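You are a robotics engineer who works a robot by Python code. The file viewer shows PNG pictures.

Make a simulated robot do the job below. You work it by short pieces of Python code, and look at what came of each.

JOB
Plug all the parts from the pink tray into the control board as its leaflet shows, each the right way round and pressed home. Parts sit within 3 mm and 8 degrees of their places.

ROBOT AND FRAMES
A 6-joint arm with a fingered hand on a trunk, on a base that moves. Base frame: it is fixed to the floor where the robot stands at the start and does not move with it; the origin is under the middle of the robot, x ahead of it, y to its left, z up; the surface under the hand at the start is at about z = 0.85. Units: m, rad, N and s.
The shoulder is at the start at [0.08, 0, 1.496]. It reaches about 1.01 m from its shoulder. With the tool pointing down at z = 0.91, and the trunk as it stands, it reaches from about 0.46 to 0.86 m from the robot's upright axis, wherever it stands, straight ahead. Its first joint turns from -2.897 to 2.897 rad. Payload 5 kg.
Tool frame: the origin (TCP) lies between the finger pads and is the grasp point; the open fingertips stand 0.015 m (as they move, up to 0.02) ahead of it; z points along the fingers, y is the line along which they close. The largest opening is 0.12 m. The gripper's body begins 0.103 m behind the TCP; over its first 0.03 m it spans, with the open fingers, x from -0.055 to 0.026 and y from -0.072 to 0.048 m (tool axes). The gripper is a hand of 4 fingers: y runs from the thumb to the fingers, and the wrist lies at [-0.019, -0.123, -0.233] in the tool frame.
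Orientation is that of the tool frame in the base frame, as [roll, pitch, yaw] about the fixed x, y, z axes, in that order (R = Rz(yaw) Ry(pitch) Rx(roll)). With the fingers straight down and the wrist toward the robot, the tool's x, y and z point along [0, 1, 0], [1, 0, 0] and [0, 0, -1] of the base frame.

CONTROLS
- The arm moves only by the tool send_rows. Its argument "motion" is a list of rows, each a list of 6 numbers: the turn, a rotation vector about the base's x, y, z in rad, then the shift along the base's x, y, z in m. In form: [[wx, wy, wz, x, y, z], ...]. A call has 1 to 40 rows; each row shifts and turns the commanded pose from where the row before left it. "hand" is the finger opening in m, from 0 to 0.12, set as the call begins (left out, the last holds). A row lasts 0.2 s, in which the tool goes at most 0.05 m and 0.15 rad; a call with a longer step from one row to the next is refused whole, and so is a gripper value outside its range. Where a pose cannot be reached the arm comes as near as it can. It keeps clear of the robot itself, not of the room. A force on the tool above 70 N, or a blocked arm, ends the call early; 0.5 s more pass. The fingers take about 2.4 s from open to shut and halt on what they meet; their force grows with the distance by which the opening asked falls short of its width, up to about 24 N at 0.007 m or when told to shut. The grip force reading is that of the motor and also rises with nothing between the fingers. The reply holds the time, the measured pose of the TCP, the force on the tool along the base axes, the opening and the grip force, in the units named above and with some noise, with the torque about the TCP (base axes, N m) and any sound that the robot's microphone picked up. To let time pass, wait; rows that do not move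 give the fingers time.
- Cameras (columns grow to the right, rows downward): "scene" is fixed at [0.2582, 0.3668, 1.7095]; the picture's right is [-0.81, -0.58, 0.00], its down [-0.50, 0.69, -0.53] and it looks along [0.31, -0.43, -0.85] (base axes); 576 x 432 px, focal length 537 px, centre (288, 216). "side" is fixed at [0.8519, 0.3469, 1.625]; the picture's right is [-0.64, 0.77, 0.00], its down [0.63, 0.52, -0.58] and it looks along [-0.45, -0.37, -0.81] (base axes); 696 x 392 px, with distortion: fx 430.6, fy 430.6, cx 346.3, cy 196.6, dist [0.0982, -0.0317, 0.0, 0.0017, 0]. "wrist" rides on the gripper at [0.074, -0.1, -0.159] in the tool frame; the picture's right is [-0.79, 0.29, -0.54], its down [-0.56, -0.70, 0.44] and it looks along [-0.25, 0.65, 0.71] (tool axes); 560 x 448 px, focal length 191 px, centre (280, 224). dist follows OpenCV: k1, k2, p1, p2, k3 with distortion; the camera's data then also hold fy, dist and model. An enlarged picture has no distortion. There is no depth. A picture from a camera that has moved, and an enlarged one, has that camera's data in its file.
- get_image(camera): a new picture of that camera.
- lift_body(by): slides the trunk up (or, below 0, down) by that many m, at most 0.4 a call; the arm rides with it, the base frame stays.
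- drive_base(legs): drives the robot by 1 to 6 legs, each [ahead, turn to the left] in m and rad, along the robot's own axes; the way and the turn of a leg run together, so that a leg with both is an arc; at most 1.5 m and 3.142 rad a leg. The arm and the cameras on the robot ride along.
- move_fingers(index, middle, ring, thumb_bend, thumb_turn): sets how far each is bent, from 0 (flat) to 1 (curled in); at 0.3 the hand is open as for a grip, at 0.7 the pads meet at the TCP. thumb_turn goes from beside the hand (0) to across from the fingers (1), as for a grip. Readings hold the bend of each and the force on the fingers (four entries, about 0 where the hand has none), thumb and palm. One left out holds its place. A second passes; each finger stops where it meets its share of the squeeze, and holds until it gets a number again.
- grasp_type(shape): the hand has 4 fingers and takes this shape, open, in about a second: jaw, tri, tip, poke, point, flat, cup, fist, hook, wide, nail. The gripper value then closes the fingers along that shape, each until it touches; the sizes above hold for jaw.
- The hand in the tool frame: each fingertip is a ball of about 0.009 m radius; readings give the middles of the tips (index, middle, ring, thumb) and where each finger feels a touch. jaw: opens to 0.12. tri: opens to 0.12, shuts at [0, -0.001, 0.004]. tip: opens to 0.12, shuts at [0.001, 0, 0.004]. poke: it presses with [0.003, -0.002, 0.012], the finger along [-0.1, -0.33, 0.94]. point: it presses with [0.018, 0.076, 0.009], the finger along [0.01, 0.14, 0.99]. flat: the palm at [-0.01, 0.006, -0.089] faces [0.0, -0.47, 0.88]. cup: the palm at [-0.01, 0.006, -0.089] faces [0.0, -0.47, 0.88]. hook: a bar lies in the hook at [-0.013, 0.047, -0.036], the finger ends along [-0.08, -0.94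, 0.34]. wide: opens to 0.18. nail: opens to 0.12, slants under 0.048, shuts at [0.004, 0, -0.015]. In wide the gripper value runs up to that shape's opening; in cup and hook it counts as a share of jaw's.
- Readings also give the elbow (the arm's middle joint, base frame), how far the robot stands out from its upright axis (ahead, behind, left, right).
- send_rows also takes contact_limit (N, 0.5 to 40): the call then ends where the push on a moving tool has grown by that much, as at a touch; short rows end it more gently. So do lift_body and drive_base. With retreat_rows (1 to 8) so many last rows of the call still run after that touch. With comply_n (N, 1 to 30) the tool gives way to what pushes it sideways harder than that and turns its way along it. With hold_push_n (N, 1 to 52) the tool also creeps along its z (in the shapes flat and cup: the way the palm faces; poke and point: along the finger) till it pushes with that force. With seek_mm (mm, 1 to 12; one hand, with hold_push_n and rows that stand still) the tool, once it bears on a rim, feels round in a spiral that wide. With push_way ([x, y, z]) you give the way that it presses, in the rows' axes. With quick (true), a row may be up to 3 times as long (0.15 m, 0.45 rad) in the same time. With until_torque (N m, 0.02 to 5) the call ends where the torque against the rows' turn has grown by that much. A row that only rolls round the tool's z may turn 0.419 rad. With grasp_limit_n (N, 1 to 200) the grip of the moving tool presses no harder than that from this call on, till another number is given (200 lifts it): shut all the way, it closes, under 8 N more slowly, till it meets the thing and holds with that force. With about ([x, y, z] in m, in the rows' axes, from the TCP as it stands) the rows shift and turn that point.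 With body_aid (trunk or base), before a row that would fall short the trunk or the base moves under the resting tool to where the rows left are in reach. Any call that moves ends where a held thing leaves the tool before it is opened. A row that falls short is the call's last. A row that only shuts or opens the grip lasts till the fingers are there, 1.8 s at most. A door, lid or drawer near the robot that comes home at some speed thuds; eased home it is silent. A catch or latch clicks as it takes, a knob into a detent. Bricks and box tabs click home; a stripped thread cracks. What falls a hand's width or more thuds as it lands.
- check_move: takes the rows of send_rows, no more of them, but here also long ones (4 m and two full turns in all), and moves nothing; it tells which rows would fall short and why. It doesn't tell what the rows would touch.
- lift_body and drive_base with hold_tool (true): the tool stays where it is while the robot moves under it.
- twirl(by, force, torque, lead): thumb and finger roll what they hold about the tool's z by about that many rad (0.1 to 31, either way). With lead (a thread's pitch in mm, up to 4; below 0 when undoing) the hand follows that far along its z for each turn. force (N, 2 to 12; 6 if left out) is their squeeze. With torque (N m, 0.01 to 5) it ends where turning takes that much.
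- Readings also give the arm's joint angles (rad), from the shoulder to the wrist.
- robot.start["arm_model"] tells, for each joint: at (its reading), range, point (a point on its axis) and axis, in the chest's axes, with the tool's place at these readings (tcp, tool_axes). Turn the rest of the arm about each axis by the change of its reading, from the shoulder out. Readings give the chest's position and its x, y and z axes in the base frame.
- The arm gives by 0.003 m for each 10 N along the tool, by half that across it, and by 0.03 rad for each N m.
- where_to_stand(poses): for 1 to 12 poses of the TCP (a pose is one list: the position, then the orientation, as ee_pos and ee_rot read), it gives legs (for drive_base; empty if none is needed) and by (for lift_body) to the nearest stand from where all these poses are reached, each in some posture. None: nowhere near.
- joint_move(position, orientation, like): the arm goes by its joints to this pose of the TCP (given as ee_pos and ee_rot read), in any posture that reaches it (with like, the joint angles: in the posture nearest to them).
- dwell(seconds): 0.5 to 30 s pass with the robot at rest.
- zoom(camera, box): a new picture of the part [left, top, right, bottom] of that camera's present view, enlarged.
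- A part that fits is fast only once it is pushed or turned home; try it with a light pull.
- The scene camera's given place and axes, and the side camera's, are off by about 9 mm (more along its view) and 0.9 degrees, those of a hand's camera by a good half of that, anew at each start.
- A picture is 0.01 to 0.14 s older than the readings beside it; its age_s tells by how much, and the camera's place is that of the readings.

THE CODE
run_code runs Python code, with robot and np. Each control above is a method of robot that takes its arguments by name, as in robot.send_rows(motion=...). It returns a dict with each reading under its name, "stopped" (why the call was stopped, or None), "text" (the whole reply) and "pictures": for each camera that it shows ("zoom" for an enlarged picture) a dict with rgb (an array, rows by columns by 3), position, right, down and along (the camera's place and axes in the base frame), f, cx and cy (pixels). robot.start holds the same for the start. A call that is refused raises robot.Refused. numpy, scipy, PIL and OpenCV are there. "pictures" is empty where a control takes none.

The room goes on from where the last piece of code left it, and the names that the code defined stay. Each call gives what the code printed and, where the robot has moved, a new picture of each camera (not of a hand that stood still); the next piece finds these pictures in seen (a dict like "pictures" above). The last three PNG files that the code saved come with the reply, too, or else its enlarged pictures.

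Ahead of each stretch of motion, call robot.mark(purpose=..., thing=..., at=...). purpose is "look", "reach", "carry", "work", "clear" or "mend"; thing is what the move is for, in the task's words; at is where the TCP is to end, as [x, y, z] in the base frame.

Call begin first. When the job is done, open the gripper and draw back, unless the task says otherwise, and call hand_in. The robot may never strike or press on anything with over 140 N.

Request:
begin()

```text
The code runs in /workdir/runs/start0.
clock: 0.0
ee_pos: [0.4786, -0.3543, 1.079]
ee_rot: [-3.141, -0.001, 1.57]
contact_force: [-0.1, -0.4, -0.4]
moment: [0.02, -0.01, -0.03]
opening: 0.1194
grip_force: 0.1
shape: jaw
bend: [0.3, 0.3, 0.3, 0.3, 0.97]
finger forces: [0.0, 0.0, 0.0, 0.1, 0.1, 0.0]
fingertips: [[0.0078, 0.0681, 0.0035], [-0.0142, 0.0686, 0.0052], [-0.0359, 0.0686, -0.0003], [0.0002, -0.0686, 0.0015]]
joint angles: [0.935, 0.353, 0.0, 1.904, 0.52, -1.803, -0.695]
elbow: [0.1857, -0.1428, 1.1296]
trunk travel left (down, up): [-0.775, 0.065]
robot x, y, heading: [-0.0022, -0.0012, 0.001]
stands out: [0.571, 0.296, 0.338, 0.428]
chest position: [0.0002, -0.001, 1.4961]
chest axes: [[1.0, 0.0, -0.0001], [0.0, 1.0, 0.0001], [0.0001, -0.0001, 1.0]]
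at 0 s; pictures: scene, wrist, side
```

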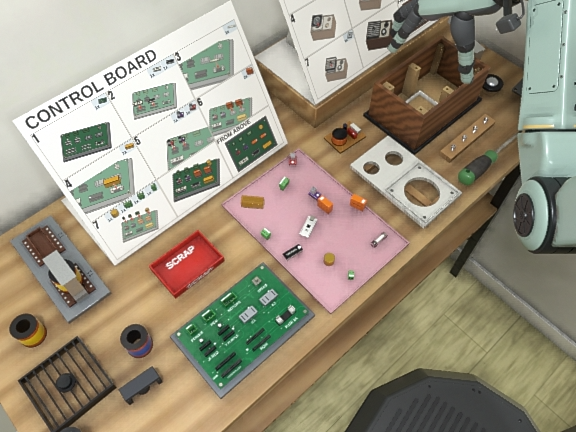

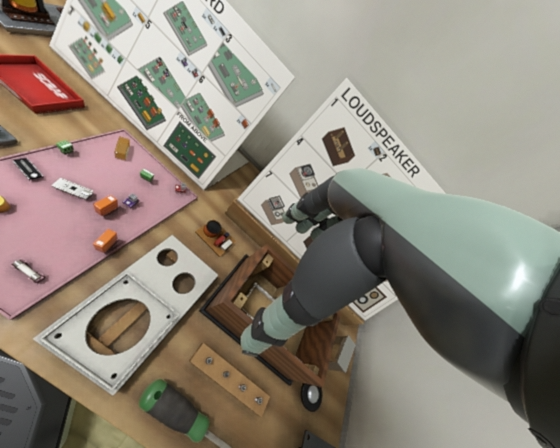

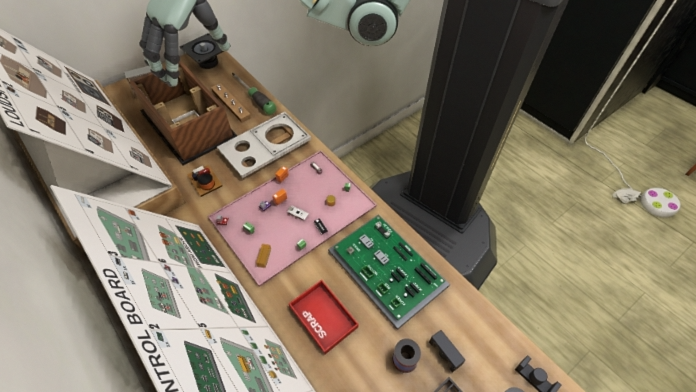

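```python
from PIL import Image
import cv2, os
print(robot.start.keys())
print({k:v for k,v in robot.start['pictures']['scene'].items() if k!='rgb'})
def Z(cam,box,name):
    r=robot.zoom(camera=cam,box=box)
    p=r['pictures']['zoom']
    Image.fromarray(p['rgb']).save(name)
    print(name,p['rgb'].shape,{k:v for k,v in p.items() if k!='rgb'})
    return p
z1=Z('scene',[10,0,300,270],'leaf.png')
z2=Z('scene',[215,140,415,320],'tray.png')
z3=Z('scene',[160,255,320,405],'board.png')
```

```text
dict_keys(['stopped', 'text', 'clock', 'ee_pos', 'ee_rot', 'contact_force', 'moment', 'opening', 'grip_force', 'shape', 'bend', 'finger forces', 'fingertips', 'joint angles', 'elbow', 'trunk travel left (down, up)', 'robot x, y, heading', 'stands out', 'chest position', 'chest axes', 'pictures', 'arm_model'])
{'position': array([0.2582, 0.3668, 1.7095]), 'right': array([-0.8115, -0.5843,  0.    ]), 'down': array([-0.497 ,  0.6903, -0.5258]), 'along': array([ 0.3072, -0.4267, -0.8506]), 'f': 536.9, 'cx': 288.0, 'cy': 216.0, 'age_s': 0.128}
leaf.png (432, 576, 3) {'position': array([0.2582, 0.3668, 1.7095]), 'right': array([-0.8115, -0.5843,  0.    ]), 'down': array([-0.497 ,  0.6903, -0.5258]), 'along': array([ 0.3072, -0.4267, -0.8506]), 'f': 859.1, 'cx': 460.8, 'cy': 345.6, 'age_s': 0.128}
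tray.png (432, 576, 3) {'position': array([0.2582, 0.3668, 1.7095]), 'right': array([-0.8115, -0.5843,  0.    ]), 'down': array([-0.497 ,  0.6903, -0.5258]), 'along': array([ 0.3072, -0.4267, -0.8506]), 'f': 1288.6, 'cx': 223.2, 'cy': 182.4, 'age_s': 0.128}
board.png (432, 576, 3) {'position': array([0.2582, 0.3668, 1.7095]), 'right': array([-0.8115, -0.5843,  0.    ]), 'down': array([-0.497 ,  0.6903, -0.5258]), 'along': array([ 0.3072, -0.4267, -0.8506]), 'f': 1546.3, 'cx': 426.2, 'cy': -112.3, 'age_s': 0.128}
at 0 s; pictures: leaf.png, tray.png, board.png
```

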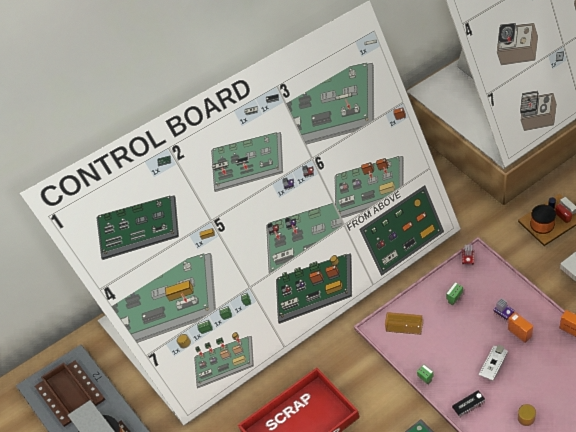

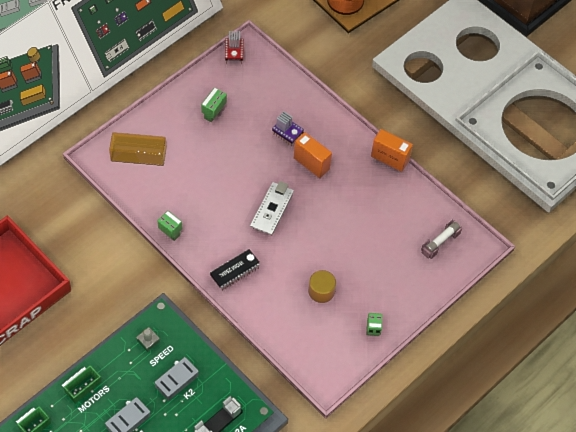

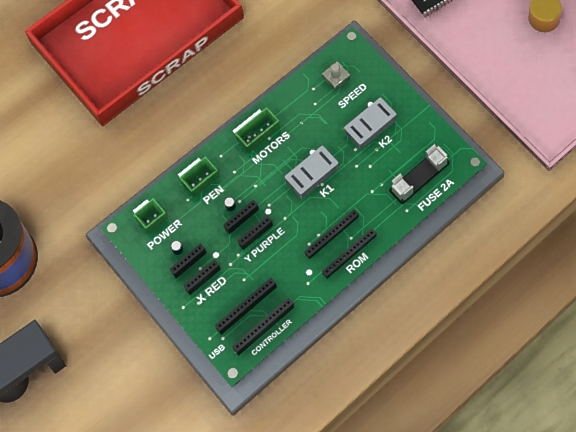

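```python
def mosaic(cam,box,S=6):
    # returns a virtual camera dict w/ S-times magnification
    W,H={'scene':(576,432),'side':(696,392),'wrist':(560,448)}[cam]
    w,h=W/S,H/S
    tiles=[]
    xs=np.arange(box[0],box[2],w*0.9); ys=np.arange(box[1],box[3],h*0.9)
    for y in ys:
        for x in xs:
            x0=min(x,W-w); y0=min(y,H-h)
            p=robot.zoom(camera=cam,box=[float(x0),float(y0),float(x0+w),float(y0+h)])['pictures']['zoom']
            tiles.append(p)
    f=tiles[0]['f']
    # unify
    u0=min((0-t['cx'])/t['f'] for t in tiles); v0=min((0-t['cy'])/t['f'] for t in tiles)
    u1=max((t['rgb'].shape[1]-t['cx'])/t['f'] for t in tiles); v1=max((t['rgb'].shape[0]-t['cy'])/t['f'] for t in tiles)
    cx=-u0*f; cy=-v0*f
    OW=int((u1-u0)*f); OH=int((v1-v0)*f)
    acc=np.zeros((OH,OW,3),np.float32); ws=np.zeros((OH,OW),np.float32)
    t0=tiles[0]
    for t in tiles:
        assert np.allclose(t['along'],t0['along'],atol=1e-3)
        s=f/t['f']
        M=np.array([[s,0,cx-s*t['cx']+0.5*(s-1)],[0,s,cy-s*t['cy']+0.5*(s-1)]])
        a=cv2.warpAffine(t['rgb'].astype(np.float32),M,(OW,OH),flags=cv2.INTER_LINEAR)
        m=cv2.warpAffine(np.ones(t['rgb'].shape[:2],np.float32),M,(OW,OH),flags=cv2.INTER_LINEAR)
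        acc+=a; ws+=m
    img=(acc/np.maximum(ws,1e-3)[...,None]).clip(0,255).astype(np.uint8)
    c={k:t0[k] for k in ['position','right','down','along']}
    c.update(f=f,cx=cx,cy=cy,rgb=img)
    print(cam,len(tiles),'tiles',img.shape,f,[round(t['f']) for t in tiles][:4])
    return c
ML=mosaic('scene',[10,0,290,268])
Image.fromarray(ML['rgb']).save('ml.png')
```

```text
scene 20 tiles (1987, 2131, 3) 3221.5 [3222, 3222, 3222, 3222]
at 0 s; pictures: none, as the robot has not moved
```

View /workdir/runs/start0/ml.png

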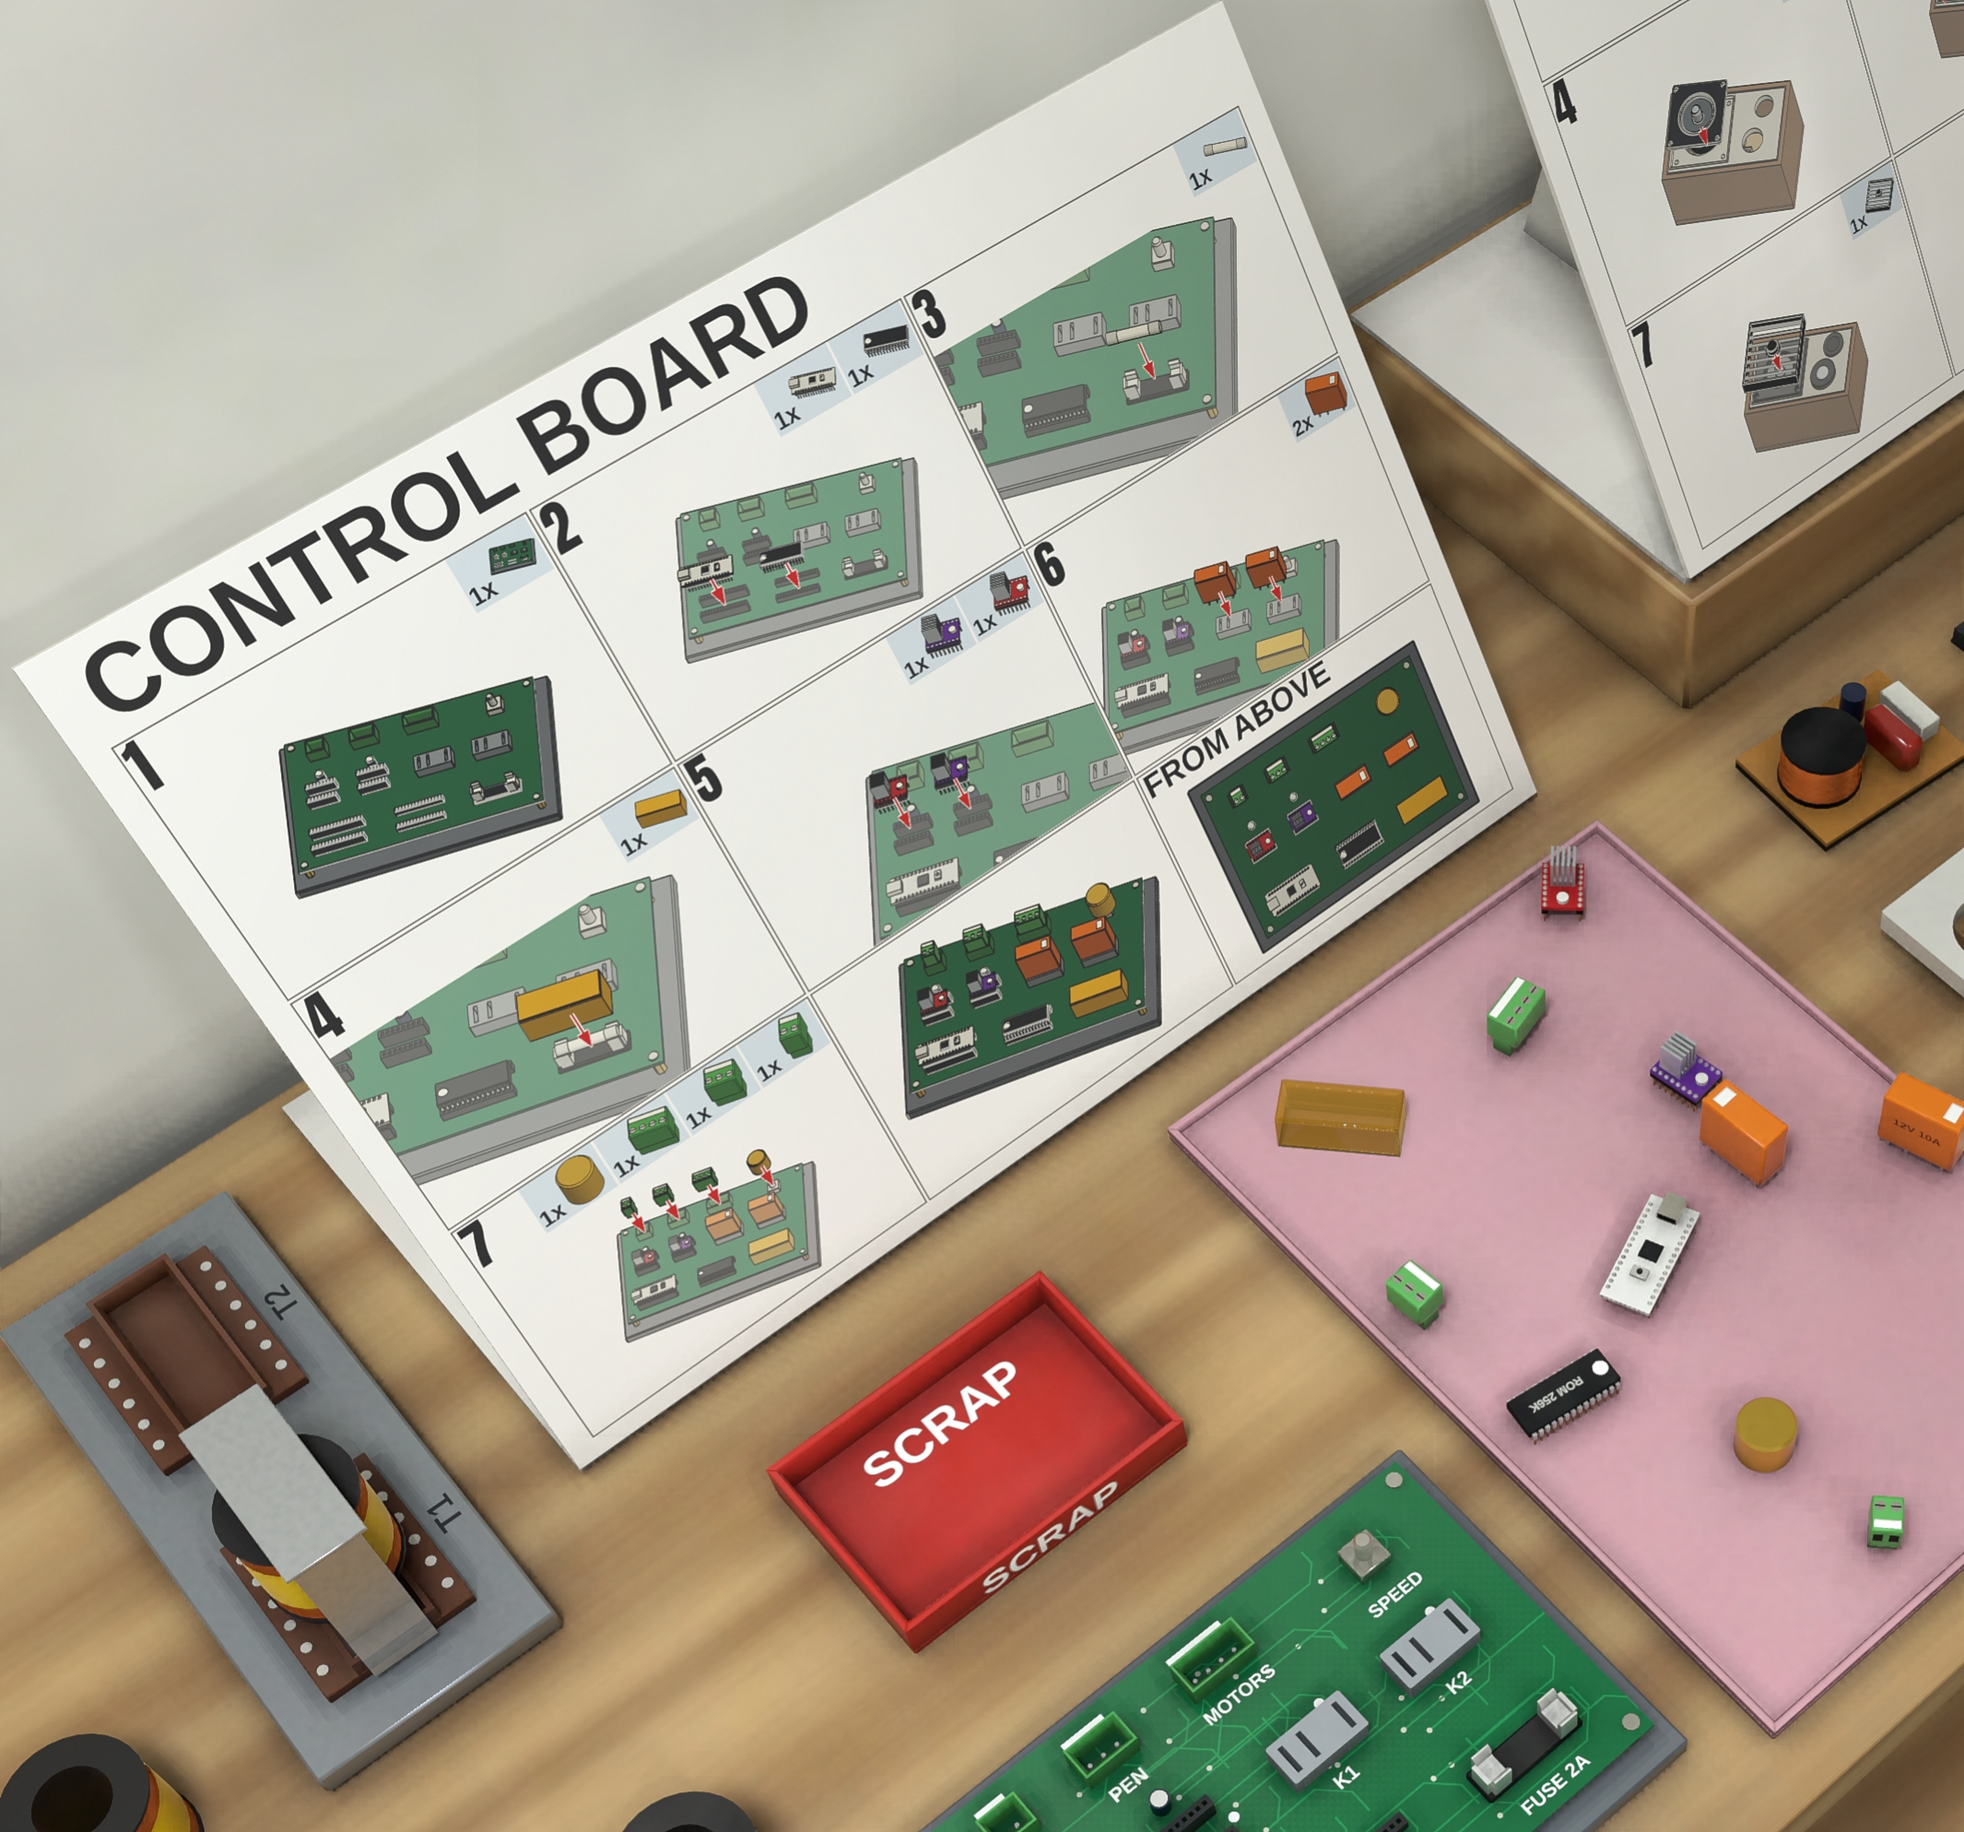

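```python
s=2131/1988
src=np.float32([[14,676],[1238,2],[1555,803],[589,1485]])*s
Wd,Hd=2800,2000
H=cv2.getPerspectiveTransform(src,np.float32([[0,0],[Wd,0],[Wd,Hd],[0,Hd]]))
L=cv2.warpPerspective(ML['rgb'],H,(Wd,Hd),flags=cv2.INTER_CUBIC)
Image.fromarray(L).save('leafr.png')
Image.fromarray(L[1330:2000,950:2800]).save('leafr2.png')
MS=mosaic('scene',[160,140,400,400])
Image.fromarray(MS['rgb']).save('ms.png')
MD=mosaic('side',[200,145,450,330])
Image.fromarray(MD['rgb']).save('md.png')
```

```text
scene 15 tiles (1752, 1612, 3) 3221.5 [3222, 3222, 3222, 3222]
side 12 tiles (1426, 1928, 3) 2572.2 [2572, 2572, 2578, 2575]
at 0 s; pictures: leafr2.png, ms.png, md.png
```

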